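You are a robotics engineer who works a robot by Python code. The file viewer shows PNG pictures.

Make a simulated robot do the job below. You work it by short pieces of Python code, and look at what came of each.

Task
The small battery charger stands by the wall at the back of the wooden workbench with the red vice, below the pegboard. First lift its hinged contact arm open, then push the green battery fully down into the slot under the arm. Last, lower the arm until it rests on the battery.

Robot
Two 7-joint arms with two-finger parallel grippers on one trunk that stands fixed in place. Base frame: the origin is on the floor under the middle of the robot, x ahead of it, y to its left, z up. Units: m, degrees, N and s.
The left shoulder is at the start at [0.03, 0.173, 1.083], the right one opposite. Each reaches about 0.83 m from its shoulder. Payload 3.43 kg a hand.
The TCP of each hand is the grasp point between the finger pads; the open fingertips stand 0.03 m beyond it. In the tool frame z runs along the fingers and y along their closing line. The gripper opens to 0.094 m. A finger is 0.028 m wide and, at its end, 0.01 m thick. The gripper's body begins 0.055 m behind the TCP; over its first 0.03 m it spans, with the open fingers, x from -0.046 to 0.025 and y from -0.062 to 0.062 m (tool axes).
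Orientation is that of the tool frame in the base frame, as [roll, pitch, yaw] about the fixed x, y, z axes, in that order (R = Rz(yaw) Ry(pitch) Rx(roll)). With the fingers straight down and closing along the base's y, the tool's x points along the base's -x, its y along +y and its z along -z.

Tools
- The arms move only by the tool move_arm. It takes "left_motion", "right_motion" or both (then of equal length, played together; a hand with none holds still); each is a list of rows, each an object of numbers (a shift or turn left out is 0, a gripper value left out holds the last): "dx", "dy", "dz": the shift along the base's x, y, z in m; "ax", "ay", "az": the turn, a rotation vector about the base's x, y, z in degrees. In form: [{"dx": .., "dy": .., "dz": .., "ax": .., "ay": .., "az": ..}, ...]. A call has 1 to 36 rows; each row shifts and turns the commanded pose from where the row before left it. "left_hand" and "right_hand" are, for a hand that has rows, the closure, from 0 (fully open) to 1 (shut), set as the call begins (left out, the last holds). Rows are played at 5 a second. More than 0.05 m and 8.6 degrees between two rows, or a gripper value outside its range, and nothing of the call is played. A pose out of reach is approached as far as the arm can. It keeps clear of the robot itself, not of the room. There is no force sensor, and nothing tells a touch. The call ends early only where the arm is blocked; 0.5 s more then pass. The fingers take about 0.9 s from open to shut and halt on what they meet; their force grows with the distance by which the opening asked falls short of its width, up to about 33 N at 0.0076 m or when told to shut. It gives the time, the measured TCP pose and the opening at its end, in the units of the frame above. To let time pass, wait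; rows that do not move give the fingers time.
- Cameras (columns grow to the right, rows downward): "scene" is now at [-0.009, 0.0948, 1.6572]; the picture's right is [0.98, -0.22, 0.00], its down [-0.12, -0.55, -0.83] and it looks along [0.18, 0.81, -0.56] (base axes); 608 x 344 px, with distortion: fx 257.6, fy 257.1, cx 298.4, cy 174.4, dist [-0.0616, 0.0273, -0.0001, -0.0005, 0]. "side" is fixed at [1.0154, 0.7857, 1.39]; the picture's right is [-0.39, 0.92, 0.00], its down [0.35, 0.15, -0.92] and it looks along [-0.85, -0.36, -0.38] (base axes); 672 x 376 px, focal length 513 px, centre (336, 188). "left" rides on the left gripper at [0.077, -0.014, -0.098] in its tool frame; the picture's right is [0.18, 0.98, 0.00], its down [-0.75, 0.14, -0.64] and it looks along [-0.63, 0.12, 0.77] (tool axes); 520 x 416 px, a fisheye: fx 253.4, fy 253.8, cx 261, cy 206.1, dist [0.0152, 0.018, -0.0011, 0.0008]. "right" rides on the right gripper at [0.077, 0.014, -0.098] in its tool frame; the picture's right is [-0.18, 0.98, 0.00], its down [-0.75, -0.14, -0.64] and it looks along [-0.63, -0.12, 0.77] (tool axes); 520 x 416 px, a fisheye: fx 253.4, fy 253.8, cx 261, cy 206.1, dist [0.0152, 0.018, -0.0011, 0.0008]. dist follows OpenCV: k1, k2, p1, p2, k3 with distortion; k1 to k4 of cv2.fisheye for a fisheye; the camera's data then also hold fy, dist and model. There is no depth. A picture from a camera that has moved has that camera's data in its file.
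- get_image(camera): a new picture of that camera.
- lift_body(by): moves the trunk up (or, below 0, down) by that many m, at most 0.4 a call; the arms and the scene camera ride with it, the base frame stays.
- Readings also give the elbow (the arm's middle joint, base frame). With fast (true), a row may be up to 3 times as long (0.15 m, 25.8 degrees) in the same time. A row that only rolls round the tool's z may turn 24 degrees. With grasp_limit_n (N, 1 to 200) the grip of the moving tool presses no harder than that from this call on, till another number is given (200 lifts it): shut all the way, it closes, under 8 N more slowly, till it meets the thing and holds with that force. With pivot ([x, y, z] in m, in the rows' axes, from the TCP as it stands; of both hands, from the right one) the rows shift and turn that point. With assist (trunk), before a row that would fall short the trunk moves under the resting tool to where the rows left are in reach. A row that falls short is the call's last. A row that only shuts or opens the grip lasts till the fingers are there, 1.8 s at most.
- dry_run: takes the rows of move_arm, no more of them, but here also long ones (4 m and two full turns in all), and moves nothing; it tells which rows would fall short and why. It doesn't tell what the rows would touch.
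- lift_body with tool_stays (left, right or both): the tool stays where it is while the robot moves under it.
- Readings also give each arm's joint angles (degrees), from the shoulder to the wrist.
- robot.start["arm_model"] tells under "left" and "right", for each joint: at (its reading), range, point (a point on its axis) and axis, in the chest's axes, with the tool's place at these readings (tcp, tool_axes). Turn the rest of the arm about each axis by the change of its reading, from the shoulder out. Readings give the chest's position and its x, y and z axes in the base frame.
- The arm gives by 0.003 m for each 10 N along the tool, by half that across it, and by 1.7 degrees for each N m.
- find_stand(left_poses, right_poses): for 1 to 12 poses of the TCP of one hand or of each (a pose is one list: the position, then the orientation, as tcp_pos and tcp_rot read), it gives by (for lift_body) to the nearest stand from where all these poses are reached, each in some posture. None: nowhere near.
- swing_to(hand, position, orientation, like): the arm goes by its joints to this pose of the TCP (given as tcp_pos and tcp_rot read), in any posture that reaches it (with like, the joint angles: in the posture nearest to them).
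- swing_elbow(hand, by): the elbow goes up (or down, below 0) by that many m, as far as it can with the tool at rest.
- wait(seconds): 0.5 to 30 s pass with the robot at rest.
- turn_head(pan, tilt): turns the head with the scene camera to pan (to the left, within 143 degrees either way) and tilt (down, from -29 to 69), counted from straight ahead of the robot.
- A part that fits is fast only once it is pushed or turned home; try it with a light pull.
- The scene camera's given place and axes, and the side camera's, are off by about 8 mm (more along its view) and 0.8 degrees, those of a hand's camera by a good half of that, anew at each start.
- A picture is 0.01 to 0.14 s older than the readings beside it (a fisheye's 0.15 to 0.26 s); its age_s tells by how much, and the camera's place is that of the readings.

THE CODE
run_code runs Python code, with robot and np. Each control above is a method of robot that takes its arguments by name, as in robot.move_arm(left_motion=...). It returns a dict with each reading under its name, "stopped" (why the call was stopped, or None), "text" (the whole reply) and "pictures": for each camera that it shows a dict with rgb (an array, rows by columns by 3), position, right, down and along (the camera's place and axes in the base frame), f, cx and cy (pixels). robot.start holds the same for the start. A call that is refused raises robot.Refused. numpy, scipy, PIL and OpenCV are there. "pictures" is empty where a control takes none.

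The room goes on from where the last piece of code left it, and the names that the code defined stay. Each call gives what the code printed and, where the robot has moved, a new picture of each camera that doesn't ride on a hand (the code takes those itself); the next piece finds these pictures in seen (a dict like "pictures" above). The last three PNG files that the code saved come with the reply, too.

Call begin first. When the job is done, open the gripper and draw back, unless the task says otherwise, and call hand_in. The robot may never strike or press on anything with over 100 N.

Request:
begin()

```text
The code runs in /workdir/runs/start0.
t: 0.0
left_tcp_pos: [0.0389, 0.5456, 1.2059]
left_tcp_rot: [-180.0, 0.0, -180.0]
left_finger_gap: 0.0941
left_joint angles: [70.1, -13.9, -12.8, 88.0, -5.5, 85.6, -83.6]
left_elbow: [0.0083, 0.2453, 1.3972]
right_tcp_pos: [0.4258, 0.0539, 1.2004]
right_tcp_rot: [-179.9, 0.0, 179.9]
right_finger_gap: 0.0941
right_joint angles: [-42.6, 34.8, -5.8, 66.2, -12.5, 91.6, 38.5]
right_elbow: [0.1887, -0.1226, 1.3597]
trunk travel left (down, up): [-0.2, 0.21]
chest position: [-0.0003, 0.0004, 1.0841]
chest axes: [[1.0, 0.0004, 0.0], [-0.0004, 1.0, 0.0], [0.0, 0.0, 1.0]]
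head pan, tilt: [77.5, 34.3]
at 0 s; pictures: scene, side
```

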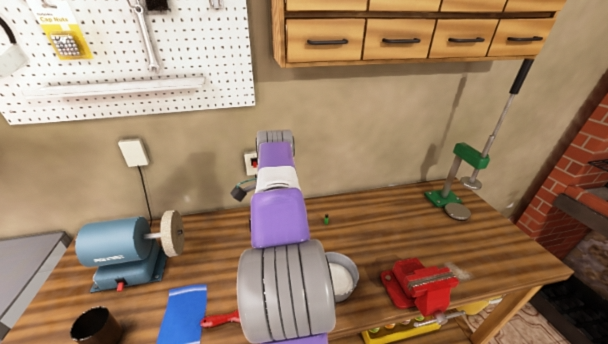

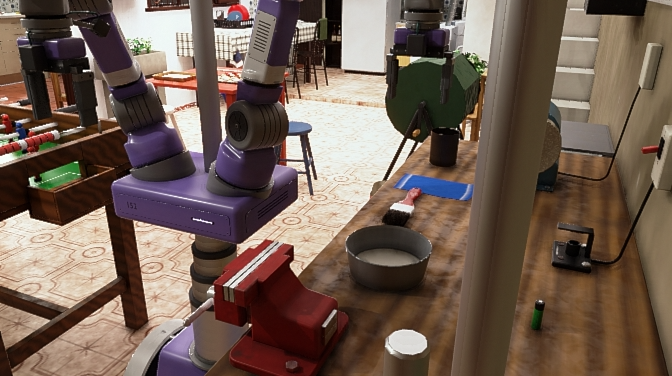

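```python
import numpy as np, cv2
from PIL import Image
print(robot.start.keys())
print(robot.start['arm_model'])
def save(p,name,scale=1,crop=None):
    im=Image.fromarray(p['rgb'] if isinstance(p,dict) else p)
    if crop: im=im.crop(crop)
    im=im.resize((int(im.width*scale),int(im.height*scale)),Image.LANCZOS)
    im.save(name)
r=robot.get_image(camera='left'); print(r['text']); L=r['pictures']['left']
print({k:v for k,v in L.items() if k!='rgb'})
save(L,'left.png',2)
r=robot.get_image(camera='side'); S=r['pictures']['side']; save(S,'side.png',5,(480,170,672,350))
print({k:v for k,v in S.items() if k!='rgb'})
r=robot.get_image(camera='scene'); C=r['pictures']['scene'];save(C,'scene.png',2)
print({k:v for k,v in C.items() if k!='rgb'})
```

```text
dict_keys(['stopped', 'text', 't', 'left_tcp_pos', 'left_tcp_rot', 'left_finger_gap', 'left_joint angles', 'left_elbow', 'right_tcp_pos', 'right_tcp_rot', 'right_finger_gap', 'right_joint angles', 'right_elbow', 'trunk travel left (down, up)', 'chest position', 'chest axes', 'head pan, tilt', 'pictures', 'arm_model'])
{'left': {'at': [70.08, -13.95, -12.78, 88.03, -5.46, 85.64, -83.58], 'range': [[-129.0, 129.0], [-84.0, 118.0], [-147.0, 147.0], [2.0, 147.0], [-164.0, 164.0], [-115.0, 115.0], [-172.0, 172.0]], 'point': [[0.03, 0.1192, -0.1485], [0.03, 0.1734, 0.0], [0.0221, 0.185, 0.0957], [0.0076, 0.2471, 0.3151], [0.0152, 0.3446, 0.3431], [0.0377, 0.5451, 0.3276], [0.0377, 0.5451, 0.2576]], 'axis': [[0.0, 0.3429, 0.9394], [-0.9402, 0.3201, -0.1169], [0.0821, -0.1199, -0.9894], [-0.99, 0.1042, -0.0948], [-0.1116, -0.9908, 0.0762], [-0.9937, 0.1119, 0.0], [0.0, 0.0001, 1.0]], 'slides': [False, False, False, False, False, False, False], 'tcp': [0.0377, 0.5451, 0.1226], 'tool_axes': [[-1.0, 0.0001, 0.0], [0.0001, 1.0, -0.0001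], [0.0, -0.0001, -1.0]]}, 'right': {'at': [-42.64, 34.79, -5.85, 66.15, -12.47, 91.59, 38.47], 'range': [[-129.0, 129.0], [-84.0, 118.0], [-147.0, 147.0], [2.0, 147.0], [-164.0, 164.0], [-115.0, 115.0], [-172.0, 172.0]], 'point': [[0.03, -0.1192, -0.1485], [0.03, -0.1734, 0.0], [0.0706, -0.1656, 0.0874], [0.1891, -0.1243, 0.2783], [0.2676, -0.0717, 0.3156], [0.426, 0.0542, 0.3213], [0.426, 0.0542, 0.2513]], 'axis': [[0.0, 0.3429, -0.9394], [-0.6774, 0.6911, 0.2523], [0.4198, 0.0815, 0.904], [-0.6123, 0.7606, 0.2158], [0.7825, 0.622, 0.0278], [-0.6223, 0.7828, -0.0001], [0.0001, -0.0001, -1.0]], 'slides': [False, False, False, False, False, False, False], 'tcp': [0.426, 0.0542, 0.1163], 'tool_axes': [[-1.0, -0.0003, -0.0001], [-0.0003, 1.0, -0.0001], [0.0001, -0.0001, -1.0]]}}
taken
{'position': array([-0.0404,  0.5299,  1.3044]), 'right': array([-0.1842,  0.9829,  0.001 ]), 'down': array([0.7534, 0.1405, 0.6425]), 'along': array([ 0.6313,  0.1191, -0.7663]), 'f': 253.4, 'cx': 261.0, 'cy': 206.1, 'fy': 253.8, 'dist': array([ 0.0152,  0.018 , -0.0011,  0.0008]), 'model': 'fisheye', 'age_s': 0.243}
{'position': array([1.0154, 0.7857, 1.39  ]), 'right': array([-0.3912,  0.9203,  0.    ]), 'down': array([ 0.354 ,  0.1505, -0.923 ]), 'along': array([-0.8495, -0.3611, -0.3847]), 'f': 512.7, 'cx': 336.0, 'cy': 188.0, 'age_s': 0.037}
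{'position': array([-0.009 ,  0.0948,  1.6572]), 'right': array([ 0.9763, -0.2164,  0.    ]), 'down': array([-0.1219, -0.5499, -0.8263]), 'along': array([ 0.1788,  0.8067, -0.5632]), 'f': 257.6, 'cx': 298.4, 'cy': 174.4, 'fy': 257.1, 'dist': array([-0.0616,  0.0273, -0.0001, -0.0005,  0.    ]), 'model': 'radial', 'age_s': 0.051}
at 0 s; pictures: left.png, side.png, scene.png
```

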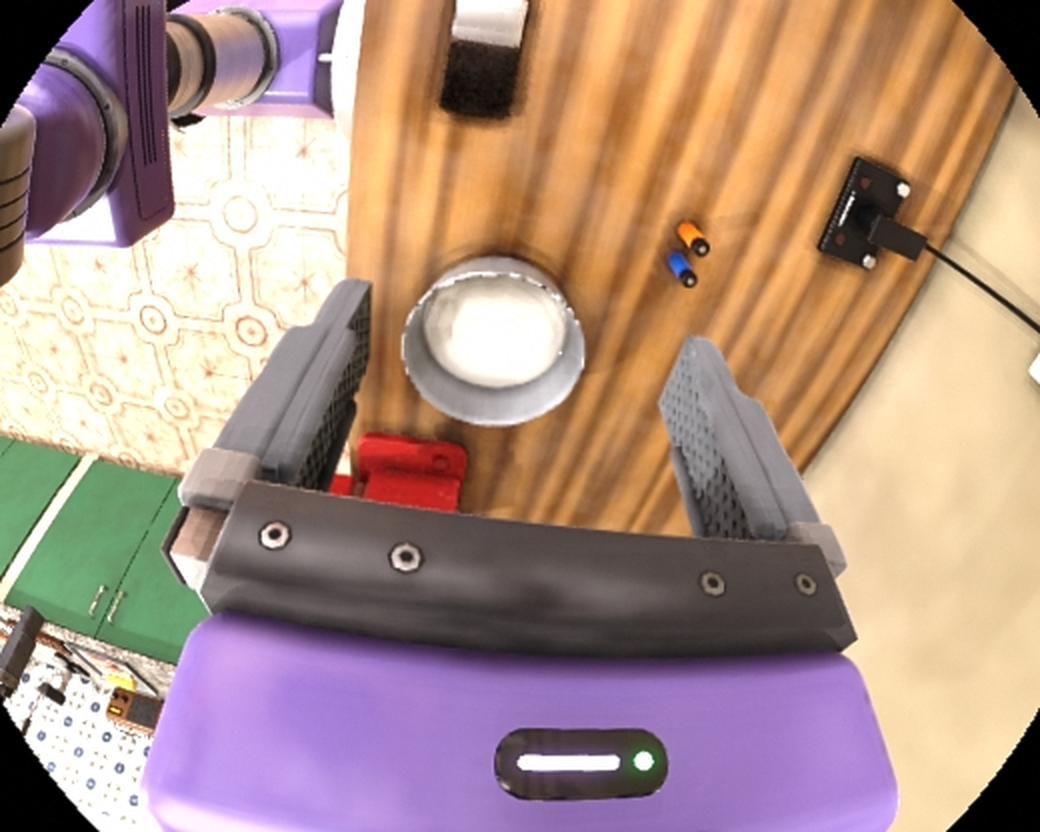

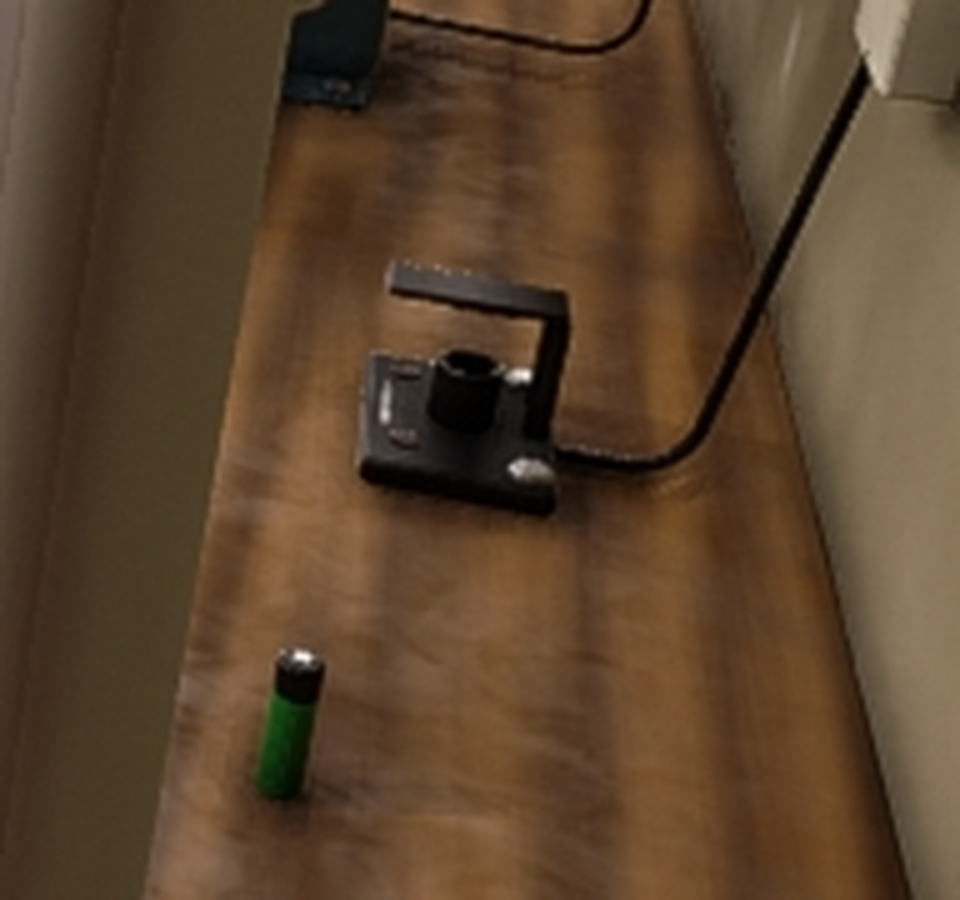

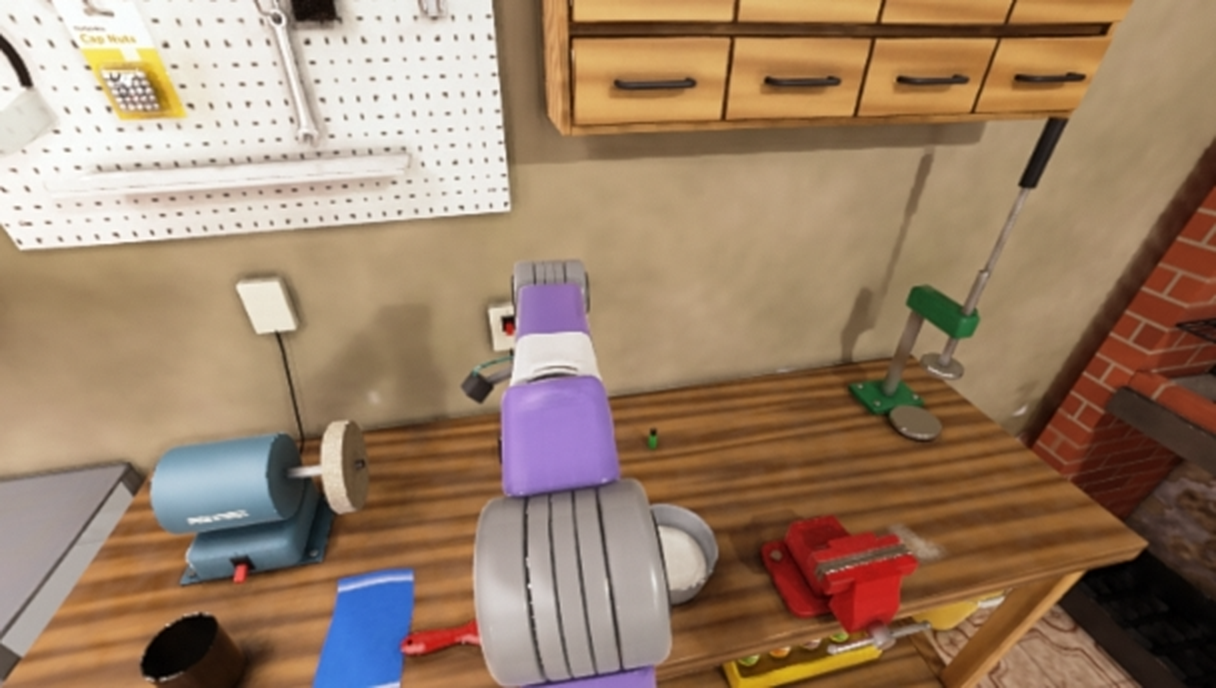

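```python
from scipy.spatial.transform import Rotation as Rot
def Kof(p): return np.array([[p['f'],0,p['cx']],[0,p.get('fy',p['f']),p['cy']],[0,0,1.]])
def Rc(p): return np.stack([p['right'],p['down'],p['along']],1)
def ray(p,u,v):
    pt=np.array([[[u,v]]],float)
    m=p.get('model')
    if m=='fisheye':
        x=(u-p['cx'])/p['f'];y=(v-p['cy'])/p['fy'];td=np.hypot(x,y);th=td;k=p['dist']
        for _ in range(20):
            g=th*(1+k[0]*th**2+k[1]*th**4+k[2]*th**6+k[3]*th**8)-td
            th-=g/(1+3*k[0]*th**2+5*k[1]*th**4+7*k[2]*th**6+9*k[3]*th**8)
        d=np.array([x/td*np.sin(th),y/td*np.sin(th),np.cos(th)]) if td>1e-9 else np.array([0,0,1.])
    elif m=='radial':
        x,y=cv2.undistortPoints(pt,Kof(p),np.array(p['dist']))[0,0]; d=np.array([x,y,1])
    else:
        d=np.array([(u-p['cx'])/p['f'],(v-p['cy'])/p['f'],1])
    d=Rc(p)@d
    return np.array(p['position']),d/np.linalg.norm(d)
def proj(p,X):
    X=np.atleast_2d(X); c=(X-p['position'])@Rc(p)
    m=p.get('model')
    if m=='fisheye':
        r=np.hypot(c[:,0],c[:,1]);th=np.arctan2(r,c[:,2]);k=p['dist']
        td=th*(1+k[0]*th**2+k[1]*th**4+k[2]*th**6+k[3]*th**8)
        return np.stack([p['f']*td*c[:,0]/r+p['cx'],p['fy']*td*c[:,1]/r+p['cy']],1)
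    elif m=='radial':
        return cv2.projectPoints(c,np.zeros(3),np.zeros(3),Kof(p),np.array(p['dist']))[0][:,0]
    return np.stack([p['f']*c[:,0]/c[:,2]+p['cx'],p['f']*c[:,1]/c[:,2]+p['cy']],1)
def tri(*obs):
    A=np.zeros((3,3));b=np.zeros(3);rs=[]
    for p,u,v in obs:
        o,d=ray(p,u,v);M=np.eye(3)-np.outer(d,d);A+=M;b+=M@o;rs.append((o,d))
    X=np.linalg.solve(A,b)
    return X.round(4),[round(float(np.linalg.norm(np.cross(X-o,d))),4) for o,d in rs]
def onz(p,u,v,z):
    o,d=ray(p,u,v);return (o+d*(z-o[2])/d[2]).round(4)
sd=lambda x,y:(S,480+x/5-.4,170+y/5-.4)
print('green top',tri(sd(300,660),(C,326.6,215)))
print('green bottom',tri(sd(280,790),(C,326,223.5)))
print('screw near',tri(sd(530,468),(L,434.5,131)))
print('screw far',tri(sd(518,376),(L,451.5,94.5)))
print('arm tip near',tri(sd(388,282),(L,434.5,119.5)))
print('arm hinge near',tri(sd(568,308),(L,457.5,130)))
print('base corner',tri(sd(360,465),(L,409,124.5)))
save(L,'left.png',8,(390,60,490,160))
```

```text
green top (array([0.2736, 0.8209, 0.9239]), [0.007, 0.007])
green bottom (array([0.2744, 0.8217, 0.8749]), [0.0066, 0.0066])
screw near (array([0.0476, 0.8963, 0.8845]), [0.0053, 0.0053])
screw far (array([-0.034 ,  0.8948,  0.8836]), [0.0069, 0.0069])
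arm tip near (array([0.0173, 0.8371, 0.938 ]), [0.0053, 0.0053])
arm hinge near (array([0.0176, 0.8998, 0.9391]), [0.0043, 0.0043])
base corner (array([0.0557, 0.8372, 0.8757]), [0.0048, 0.0048])
at 0 s; pictures: left.png
```

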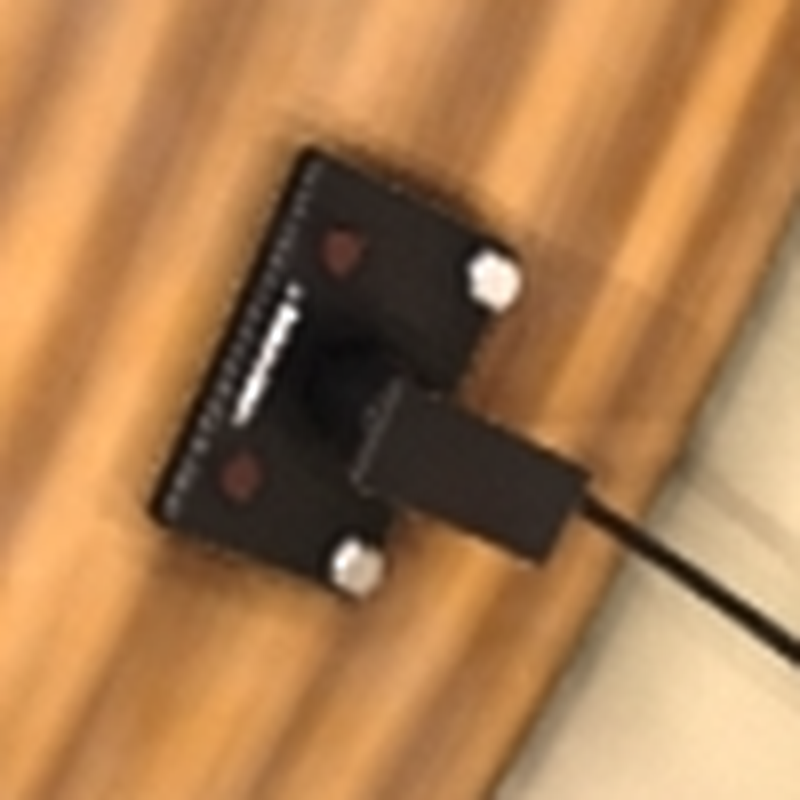

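```python
AM=robot.start['arm_model']['left']
P0=np.array(AM['point']);AX=np.array(AM['axis']);AX/=np.linalg.norm(AX,axis=1)[:,None];Q0=np.array(AM['at']);RNG=np.array(AM['range'])
def fk(q,chest=np.array([-0.0003,0.0004,1.0841])):
    R=np.eye(3);t=np.zeros(3);pts=[]
    for i in range(7):
        pts.append(R@P0[i]+t+chest)
        Ri=Rot.from_rotvec(AX[i]*np.radians(q[i]-Q0[i])).as_matrix()
        t=R@(P0[i]-Ri@P0[i])+t;R=R@Ri
    return R@np.array(AM['tcp'])+t+chest,R@np.array(AM['tool_axes']).T,np.array(pts)
def Rtool(tilt,az=90,cam='under',roll=0):
    # fingers lean by tilt from straight down toward azimuth az
    a=np.radians(az);t=np.radians(tilt)
    h=np.array([np.cos(a),np.sin(a),0]);z=h*np.sin(t)-np.array([0,0,1])*np.cos(t)
    x=h*np.cos(t)+np.array([0,0,1])*np.sin(t)
    if cam=='under':x=-x
    y=np.cross(z,x)
    return np.stack([x,y,z],1)@Rot.from_euler('z',roll,degrees=True).as_matrix()
def eul(R): return Rot.from_matrix(R).as_euler('xyz',degrees=True)
from scipy.optimize import least_squares
def ik(p,R,q0,chest=np.array([-0.0003,0.0004,1.0841]),w=1e-5):
    def f(q):
        pp,RR,_=fk(q,chest)
        return np.r_[pp-p,0.2*Rot.from_matrix(RR@R.T).as_rotvec(),w*(q-q0)]
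    s=least_squares(f,np.clip(q0,RNG[:,0]+3.1,RNG[:,1]-3.1),bounds=(RNG[:,0]+3,RNG[:,1]-3))
    return s.x.round(1),round(float(np.linalg.norm(f(s.x)[:6])),4)
for cam in['under','top']:
  for tilt in [15,20,25,30,45,60]:
    for nm,p,az in[('slot',[0.005,0.865,0.925],90),('bat',[0.274,0.821,0.92],70)]:
        q0=Q0.copy(); q0[6]=0 if cam=='under' else -165
        print(cam,tilt,nm,ik(np.array(p),Rtool(tilt,az,cam),q0))
print('switch toggle',tri((S,643,149),(C,254,164)))
print('switch lower corner',tri((S,654,189),(C,246.5,175)))
print('wall/bench', onz(L,470,132,0.872),onz(L,410,230,0.872),onz(L,500,60,.872),onz(C,320,196,.872),onz(C,420,181,.872),onz(C,200,213,.872))
print('orange',onz(L,350.5,123.5,.922),'blue',onz(L,344.5,140,.922))
print('bowl',onz(L,247,170,.92))
```

```text
under 15 slot (array([92.9, 60.3,  3.8, 13.1, -2.3, 69.3, -2. ]), 0.0111)
under 15 bat (array([67.8, 62.1,  1.4, 13.1, -9.4, 69. ,  1.9]), 0.0109)
under 20 slot (array([91.6, 56.5, -4.4, 21.6,  6.1, 61.9, -3.6]), 0.0)
under 20 bat (array([66.3, 58.2, -6.8, 22. , -1.7, 61.2,  1.1]), 0.0)
under 25 slot (array([90.7, 47.8, -4.9, 41.1,  7.5, 46.3, -5.5]), 0.0)
under 25 bat (array([65.3, 49.6, -6.7, 41.2, -3.1, 45.7,  2.1]), 0.0)
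under 30 slot (array([90.8, 43.5, -4. , 51.5,  8. , 35.2, -6.8]), 0.0)
under 30 bat (array([64.7, 45.4, -7. , 51.5, -4. , 34.6,  3. ]), 0.0)
under 45 slot (array([95.9, 37.7,  5.5, 70.7,  0.3,  6.7, -4. ]), 0.0)
under 45 bat (array([ 61.6,  39.9, -11.4,  70.6,  -3.7,   6.2,   4.5]), 0.0)
under 60 slot (array([ 91.6,  37.5,  -1.9,  81.2, -10. , -19. ,  10.1]), 0.0)
under 60 bat (array([ 61.4,  39.9, -11.6,  81. ,   2. , -19.1,  -1. ]), 0.0)
top 15 slot (array([ 104.2,   66.6,   92. ,   23. ,  -89.4,   75.3, -169. ]), 0.013)
top 15 bat (array([  76.9,   66.9,   81.6,   18.3,  -88.4,   75.1, -169. ]), 0.0114)
top 20 slot (array([ 105.3,   65.6,   86.2,   24.6,  -83.5,   71. , -169. ]), 0.001)
top 20 bat (array([  76.4,   61.3,   48.7,   22.5,  -56.4,   65.8, -169. ]), 0.0002)
top 25 slot (array([ 105.5,   51.1,   37.8,   41.1,  -36.4,   49.5, -169. ]), 0.0)
top 25 bat (array([  73.4,   50.1,   15.9,   41.2,  -26.4,   47.4, -169. ]), 0.0)
top 30 slot (array([ 104.5,   45.5,   27.4,   51.5,  -27.6,   37. , -169. ]), 0.0)
top 30 bat (array([  70.8,   45.4,    6.8,   51.5,  -19.9,   35.5, -169. ]), 0.0)
top 45 slot (array([  98.7,   37.9,   10.1,   70.7,  -17. ,    7. , -169. ]), 0.0)
top 45 bat (array([  62.6,   39.8,   -9.6,   70.6,  -11.4,    6.3, -168.8]), 0.0)
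top 60 slot (array([  88.8,   37.6,   -6.2,   81.2,  -13.2,  -19.3, -164.4]), 0.0)
top 60 bat (array([  55.9,   40.9,  -20.3,   81. ,   -5.1,  -19.2, -169. ]), 0.0)
switch toggle (array([0.0082, 0.9541, 1.1165]), [0.0132, 0.0132])
switch lower corner (array([-0.0256,  0.995 ,  1.0371]), [0.0178, 0.0178])
wall/bench [0.0195 1.0145 0.872 ] [0.3249 1.0168 0.872 ] [-0.153   1.0029  0.872 ] [0.3019 1.016  0.872 ] [0.8541 1.0198 0.872 ] [-0.2554  1.015   0.872 ]
orange [0.0739 0.7013 0.922 ] blue [0.1052 0.7016 0.922 ]
bowl [0.1985 0.5497 0.92  ]
at 0 s; pictures: none, as the robot has not moved
```

```python
state={'r':robot.start}
def pose():
    r=state['r'];return np.array(r['left_tcp_pos']),Rot.from_euler('xyz',r['left_tcp_rot'],degrees=True).as_matrix()
def mkrows(wps,step=0.03,astep=6,start=None):
    p,R=start if start else pose();rows=[]
    for p1,R1 in wps:
        p1=np.array(p1,float)
        if R1 is None:R1=R
        rv=np.degrees(Rot.from_matrix(R1@R.T).as_rotvec());d=p1-p
        n=max(1,int(np.ceil(max(np.linalg.norm(d)/step,np.linalg.norm(rv)/astep)-1e-6)))
        rows+=[dict(zip(['dx','dy','dz','ax','ay','az'],map(float,np.r_[d/n,rv/n])))]*n
        p,R=p1,R1
    return rows
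def rep(r):
    print('t',r['t'],'pos',r['left_tcp_pos'],'rot',r['left_tcp_rot'],'gap',r['left_finger_gap'],'q',r['left_joint angles'],'chest',r['chest position'],'stop',r['stopped'])
def path(wps,step=0.03,astep=6,**kw):
    rows=mkrows(wps,step,astep)
    for i in range(0,len(rows),36):
        r=robot.move_arm(left_motion=rows[i:i+36],**kw);state['r']=r
        if r['stopped']:print(r['text']);break
    rep(r);return r
def goto(p,R=None,**kw):return path([(p,R)],**kw)
def dry(wps,step=0.03,astep=6):
    print(robot.dry_run(left_motion=mkrows(wps,step,astep))['text'])
views={}
def snap(name,cam='left'):
    robot.wait(seconds=0.5)
    r=robot.get_image(camera=cam);p=r['pictures'][cam];p['tcp']=pose();views[name]=p;return p
def zoom(p,X,name,half=50,scale=8):
    u,v=proj(p,np.array(X))[0];u0=int(u)-half;v0=int(v)-half
    save(p,name,scale,(u0,v0,u0+2*half,v0+2*half));print(name,'origin',u0,v0,'scale',scale);return u0,v0
L['tcp']=pose();views['v0']=L
R1=Rot.from_euler('x',30,degrees=True).as_matrix()@pose()[1]
dry([([0.0,0.76,1.08],R1)])
```

```text
every row is in reach
at 0 s; pictures: scene, side
```

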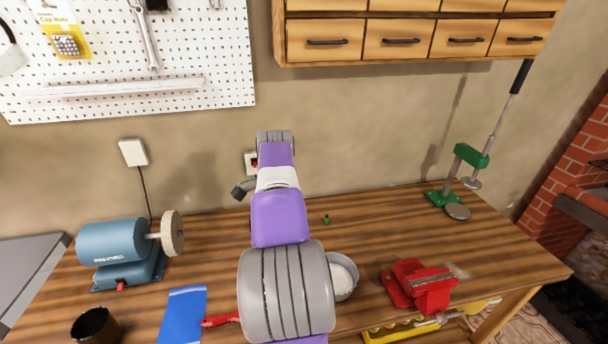

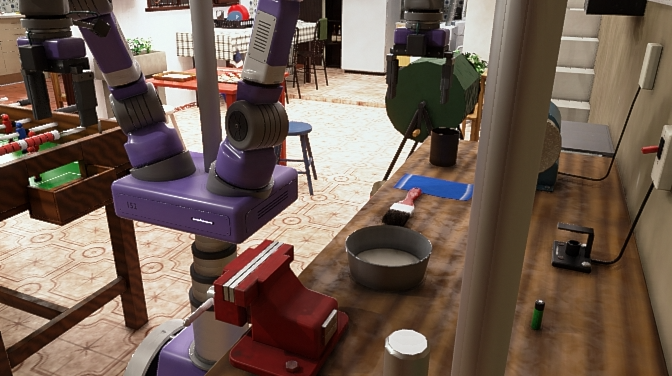

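```python
goto([0.0,0.76,1.08],R1)
p=snap('v1');save(p,'left.png',2);zoom(p,[0.005,0.87,0.91],'z.png',60,7)
```

```text
t 2.9 pos [-0.0007, 0.7605, 1.0801] rot [150.0, 0.0, 179.9] gap 0.0941 q [76.0, 12.0, -22.7, 81.7, 15.2, 38.0, -103.9] chest [-0.0003, 0.0004, 1.0841] stop None
z.png origin 208 39 scale 7
at 3 s; pictures: scene, side, left.png, z.png
```

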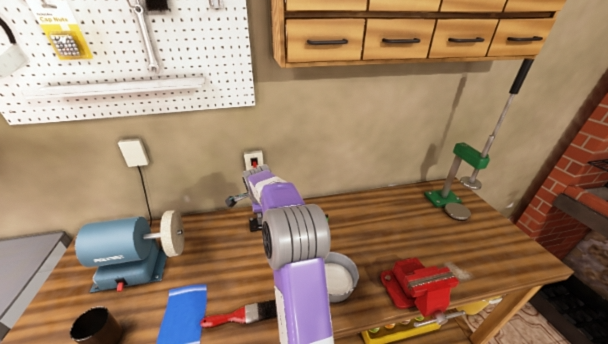

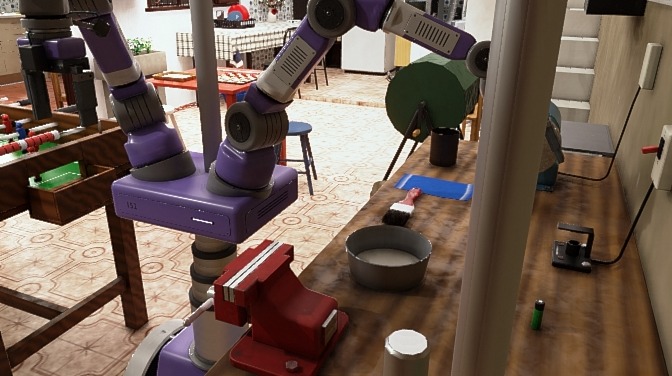

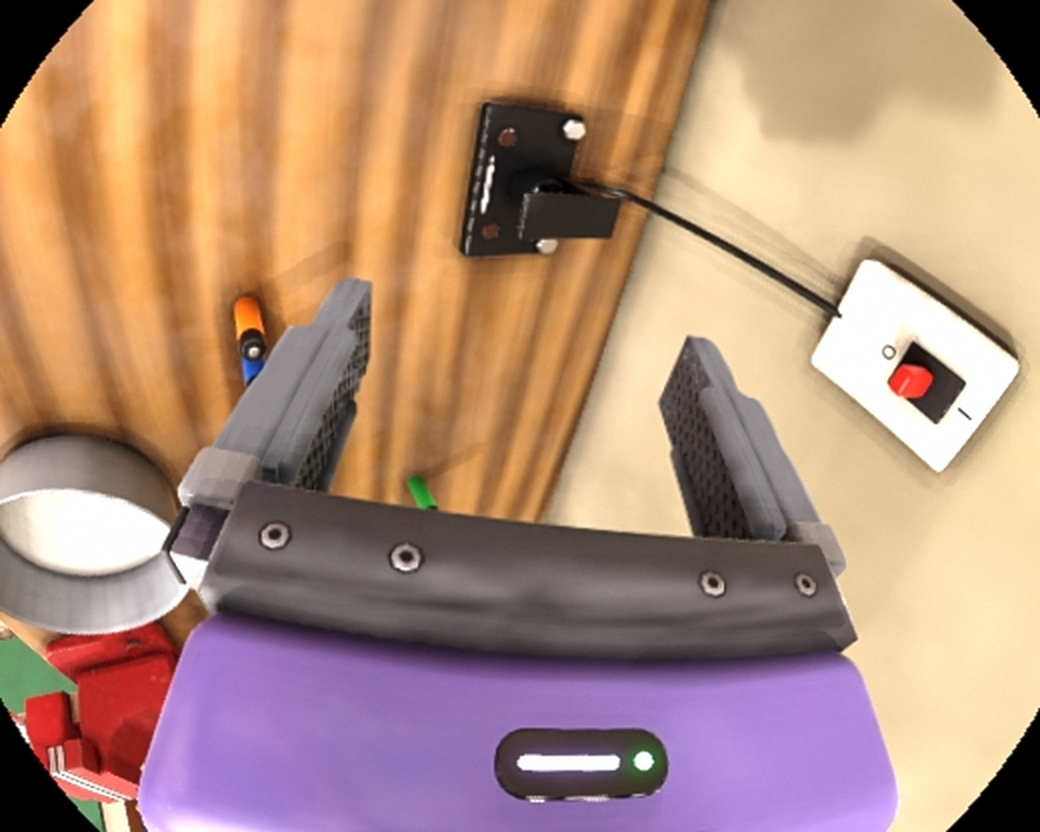

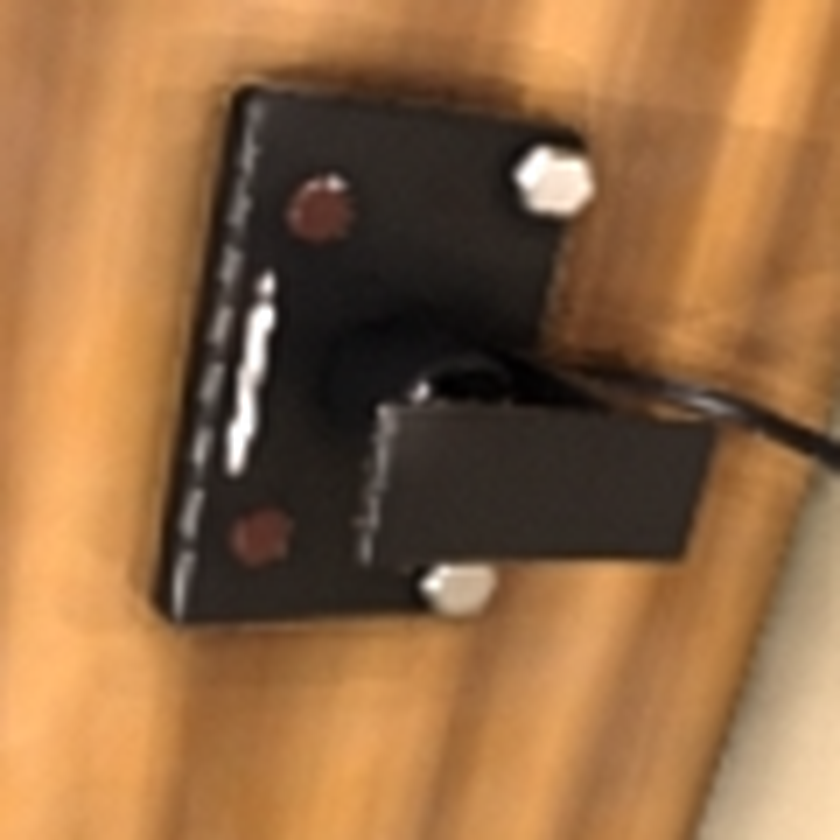

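```python
R2=Rot.from_euler('x',35,degrees=True).as_matrix()@L['tcp'][1]
goto([-0.04,0.83,1.0],R2)
p=snap('v2');zoom(p,[0.005,0.87,0.91],'z2.png',75,6)
path([([-0.02,0.80,1.04],Rtool(35,90,'under',45)),([0.005,0.82,1.01],Rtool(35,90,'under'))]) if False else None
print(eul(Rtool(35,90,'under',90)),eul(Rtool(35,90,'under',-90)),eul(R2))
save(p,'left.png',2)
```

```text
t 4.7 pos [-0.0407, 0.8301, 1.0] rot [145.2, -0.1, 179.9] gap 0.0941 q [88.4, 28.8, -16.0, 69.1, 29.3, 30.8, -116.8] chest [-0.0002, 0.0004, 1.0841] stop None
z2.png origin 158 91 scale 6
[ 145.    0. -180.] [-1.45000000e+02  0.00000000e+00 -1.27222187e-14] [ 145.    0. -180.]
at 5 s; pictures: scene, side, z2.png, left.png
```

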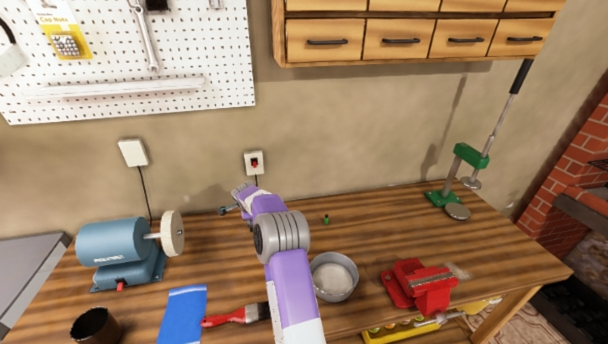

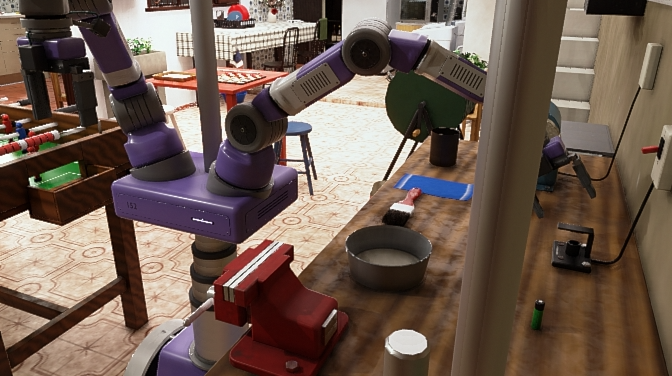

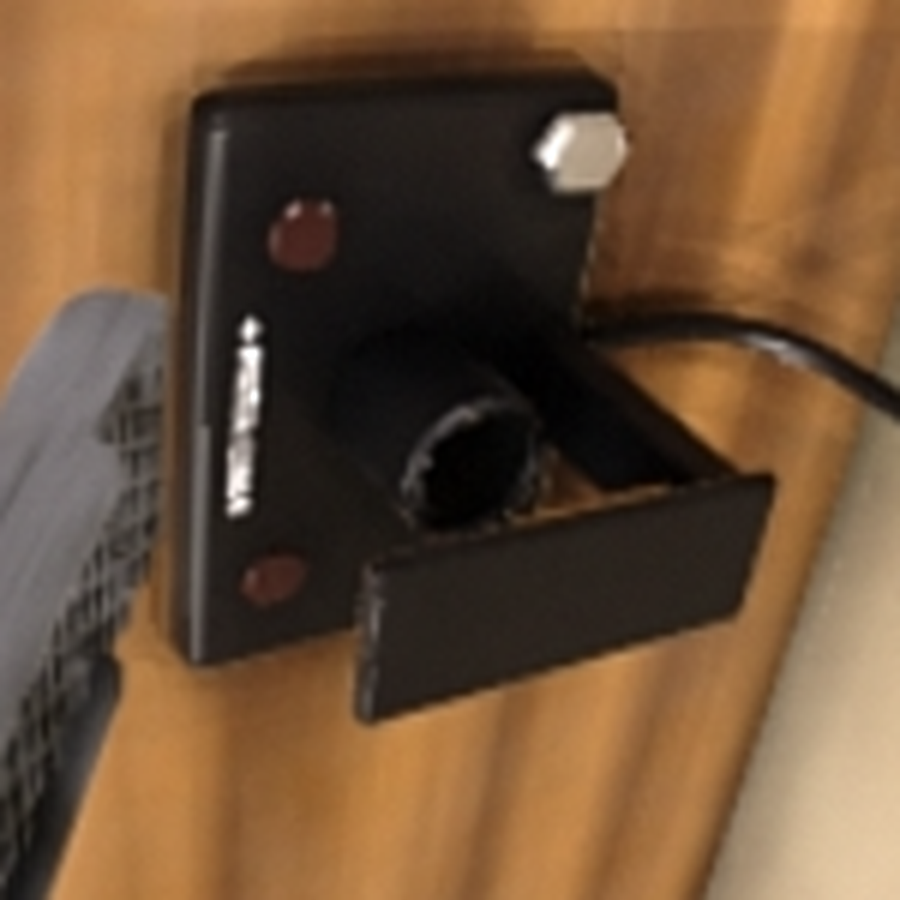

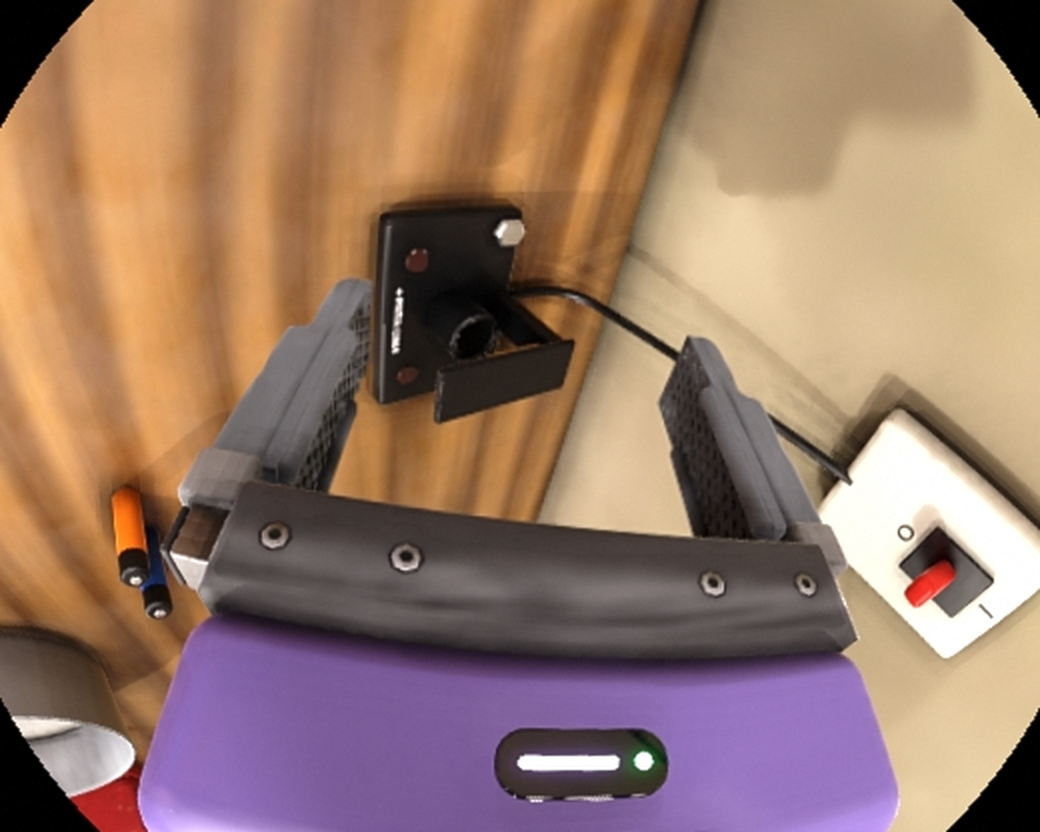

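```python
path([([-0.01,0.82,1.03],Rtool(35,90,'under',45)),([0.005,0.82,1.01],Rtool(35,90,'under'))])
p=snap('v3');zoom(p,[0.005,0.87,0.91],'z3.png',75,6);save(p,'left.png',2)
path([([0.02,0.82,1.03],Rtool(35,90,'under',-45)),([0.05,0.83,1.01],Rtool(35,90,'under',-90))])
p=snap('v4');zoom(p,[0.005,0.87,0.91],'z4.png',75,6)
```

```text
t 9.2 pos [0.0065, 0.818, 1.0093] rot [-179.9, 34.9, -89.8] gap 0.0941 q [68.7, 27.9, -37.6, 74.4, 40.5, 31.4, -29.2] chest [-0.0003, 0.0004, 1.0841] stop None
z3.png origin 190 28 scale 6
t 13.3 pos [0.0504, 0.8314, 1.0107] rot [-145.1, -0.1, 0.0] gap 0.0941 q [55.4, 35.8, -56.8, 69.9, 52.8, 37.4, 60.9] chest [-0.0002, 0.0004, 1.0841] stop None
z4.png origin 204 94 scale 6
at 14 s; pictures: scene, side, z3.png, left.png, z4.png
```

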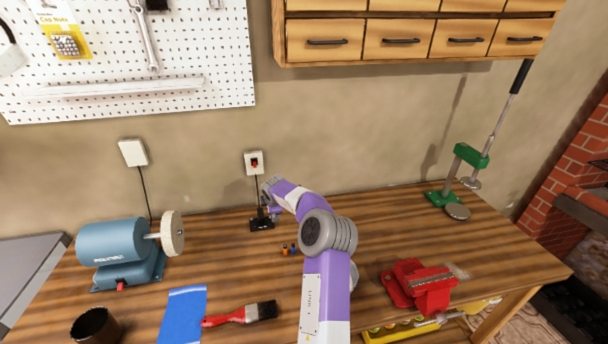

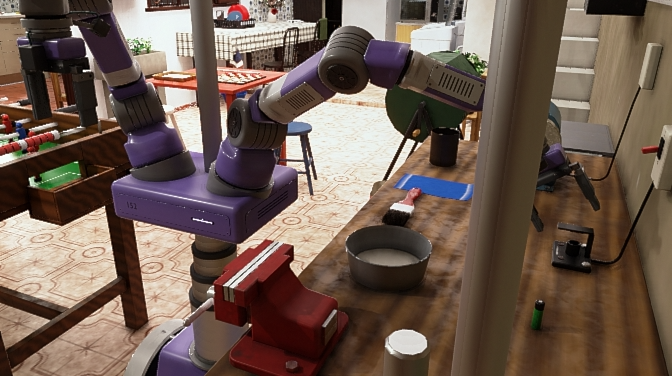

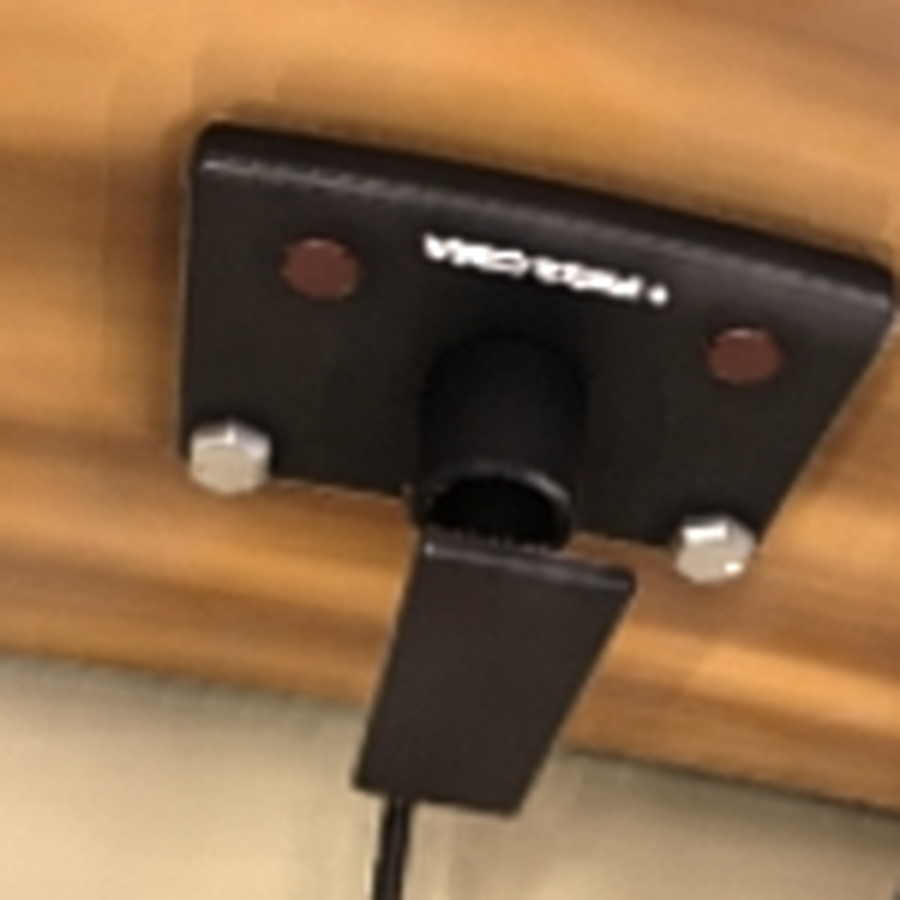

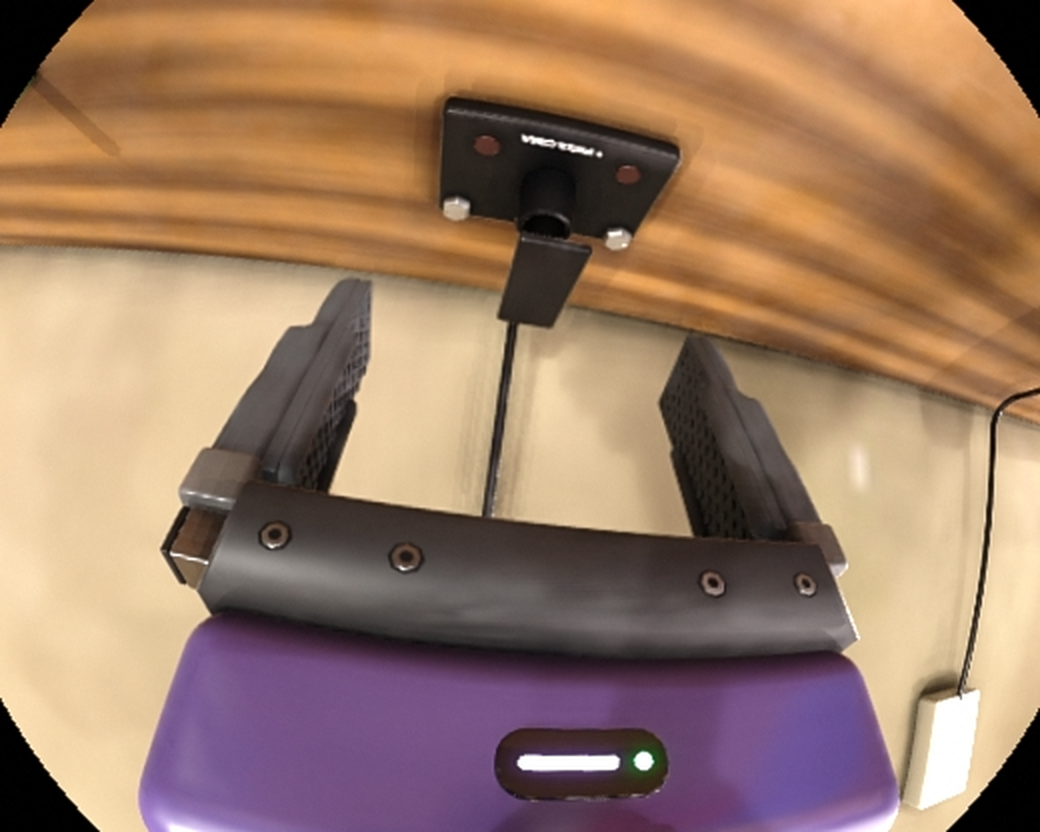

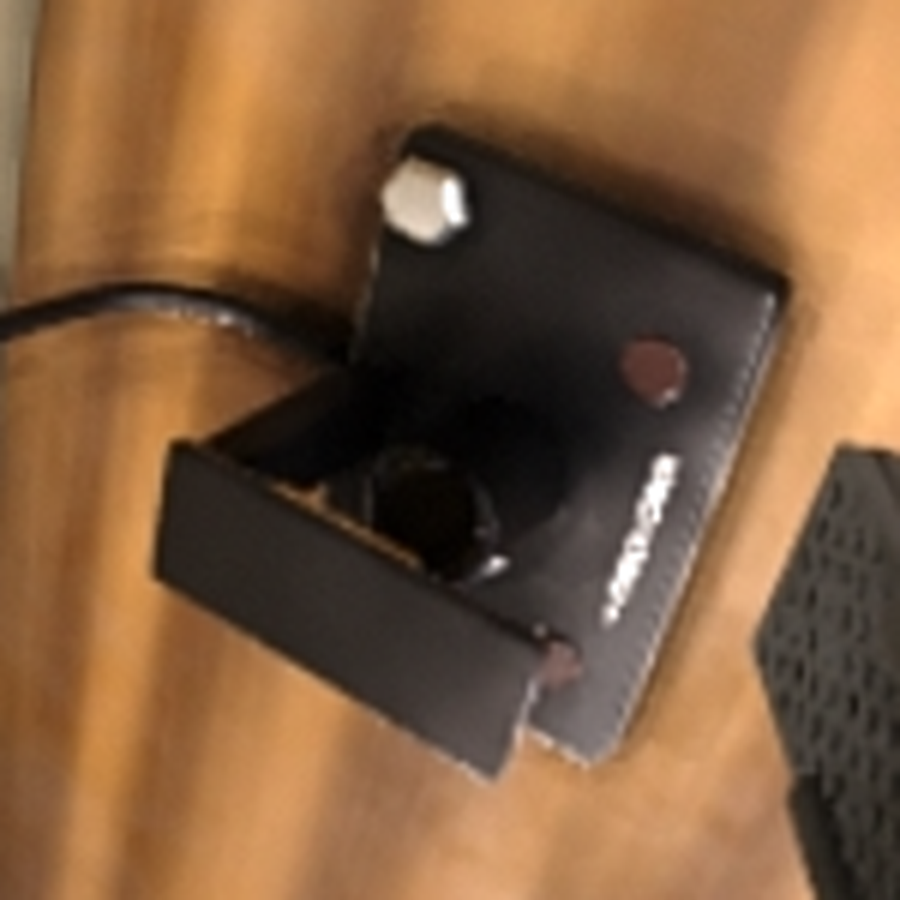

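```python
def snap(name,cam='left'):
    state['r']=robot.wait(seconds=0.5)
    r=robot.get_image(camera=cam);p=r['pictures'][cam];p['tcp']=pose();views[name]=p;return p
OBS=[]
def add(view,org,sc,**pts):
    for k,(x,y) in pts.items(): OBS.append((view,k,org[0]+(x+.5)/sc-.5,org[1]+(y+.5)/sc-.5))
add('v0',(390,60),8,ledL=(341,252),ledR=(240,476),scL=(494,280),scR=(357,568),tipL=(398,378),tipR=(355,483),hL=(590,472),hR=(541,566),dia=(297,291))
add('v1',(208,39),7,ledL=(321,210),ledR=(262,537),scL=(556,182),tipL=(382,407),tipR=(360,563),hL=(718,425),hR=(685,557),dia=(266,283))
add('v2',(158,91),6,ledL=(303,236),ledR=(273,579),scL=(584,152),tipL=(368,568),tipR=(362,722),hL=(775,478),hR=(740,615),dia=(251,327),slot=(474,467))
add('v3',(190,28),6,ledL=(745,355),ledR=(321,268),scL=(713,551),scR=(230,460),tipL=(634,578),tipR=(424,542),hL=(518,814),hR=(353,788),dia=(658,295))
add('v4',(204,94),6,ledR=(654,371),scR=(424,200),tipR=(542,648),tipL=(492,782),hR=(172,443),hL=(154,577),dia=(611,613),slot=(432,517))
add('v0',(0,0),2,orange=(702,247),blue=(689,281))
add('v1',(0,0),2,orange=(253,351),sw=(905,383))
add('v2',(0,0),2,orange=(135,580),blue=(159,612),sw=(917,596))
def corr(p,c):
    q=dict(p);R=Rc(p);R2=R@Rot.from_rotvec(c[3:]).as_matrix()
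    q['position']=np.array(p['position'])+R@c[:3];q['right'],q['down'],q['along']=R2.T;return q
def BA(verbose=True):
    names=sorted({o[1] for o in OBS})
    X0=np.array([tri(*[(views[v],u,w) for v,k,u,w in OBS if k==n])[0] for n in names])
    def f(x):
        c=x[:6];X=x[6:].reshape(-1,3);cv={v:corr(views[v],c) for v in {o[0] for o in OBS}}
        return np.r_[np.concatenate([(proj(cv[v],X[names.index(k)])[0]-[u,w])/0.5 for v,k,u,w in OBS]),c[:3]/0.004,c[3:]/0.008]
    s=least_squares(f,np.r_[np.zeros(6),X0.ravel()],loss='soft_l1',x_scale=0.001)
    res=f(s.x)[:-6].reshape(-1,2)*.5
    cov=np.linalg.inv(s.jac.T@s.jac);sdv=np.sqrt(np.diag(cov))
    print('cam',s.x[:3].round(4),np.degrees(s.x[3:6]).round(2),'sd',sdv[:3].round(4),np.degrees(sdv[3:6]).round(2),'rms',res.std().round(2))
    PT=dict(zip(names,s.x[6:].reshape(-1,3)))
    if verbose:
        for i,n in enumerate(names):print(n,PT[n].round(4),sdv[6+3*i:9+3*i].round(4))
        for v in sorted({o[0] for o in OBS}):print(v,np.array([r for r,o in zip(res,OBS) if o[0]==v]).mean(0).round(2),np.array([r for r,o in zip(res,OBS) if o[0]==v]).std(0).round(2))
    return s.x[:6],PT
CC,PT=BA()
```

```text
cam [-0.0006 -0.0006 -0.0074] [-0.62  0.21 -0.69] sd [0.0007 0.0018 0.0016] [0.19 0.15 0.15] rms 0.52
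blue [0.0998 0.6964 0.9361] [0.0012 0.0012 0.0028]
dia [-0.0156  0.8389  0.8983] [0.0004 0.0013 0.0021]
hL [-0.013   0.8937  0.9532] [0.0003 0.0015 0.002 ]
hR [0.0114 0.8944 0.9534] [0.0003 0.0014 0.002 ]
ledL [-0.0297  0.8451  0.8998] [0.0004 0.0015 0.0022]
ledR [0.0295 0.8451 0.9009] [0.0004 0.0014 0.0022]
orange [0.0687 0.6968 0.937 ] [0.001  0.0012 0.0027]
scL [-0.0399  0.8892  0.9018] [0.0004 0.0016 0.0021]
scR [0.0391 0.8906 0.9016] [0.0004 0.0016 0.0024]
slot [-1.000e-04  8.653e-01  9.212e-01] [0.0004 0.0014 0.002 ]
sw [-0.0022  0.9419  1.1213] [0.0012 0.0016 0.0017]
tipL [-0.0124  0.8312  0.9517] [0.0003 0.0013 0.002 ]
tipR [0.012  0.832  0.9522] [0.0004 0.0013 0.002 ]
v0 [0.07 0.08] [0.31 0.22]
v1 [-0.73  0.03] [1.   0.24]
v2 [ 0.39 -0.04] [0.33 0.17]
v3 [-0.19 -0.19] [0.54 0.31]
v4 [0.02 0.17] [0.42 0.13]
at 14 s; pictures: none, as the robot has not moved
```

```python
path([([0.10,0.80,1.06],Rtool(35,80,'under',-45)),([0.24,0.76,1.03],Rtool(35,70,'under',0))])
p=snap('g1');zoom(corr(p,CC),[0.27,0.815,0.912],'z1.png',50,8);save(p,'left.png',2)
path([([0.25,0.78,1.03],Rtool(35,70,'under',45)),([0.24,0.79,1.0],Rtool(35,70,'under',90))])
p=snap('g2');zoom(corr(p,CC),[0.27,0.815,0.912],'z2.png',50,8)
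```

```text
t 17.8 pos [0.2393, 0.7607, 1.0298] rot [179.9, 34.9, -110.0] gap 0.0941 q [40.2, 23.6, -39.0, 80.6, 20.7, 26.9, -15.4] chest [-0.0001, 0.0004, 1.0841] stop None
z1.png origin 204 43 scale 8
t 22.0 pos [0.2394, 0.7902, 0.9998] rot [144.9, 0.2, 159.6] gap 0.0941 q [59.3, 27.6, -15.6, 73.2, 5.3, 25.9, -95.9] chest [-0.0004, 0.0005, 1.0839] stop None
z2.png origin 180 94 scale 8
at 22 s; pictures: scene, side, z1.png, left.png, z2.png
```

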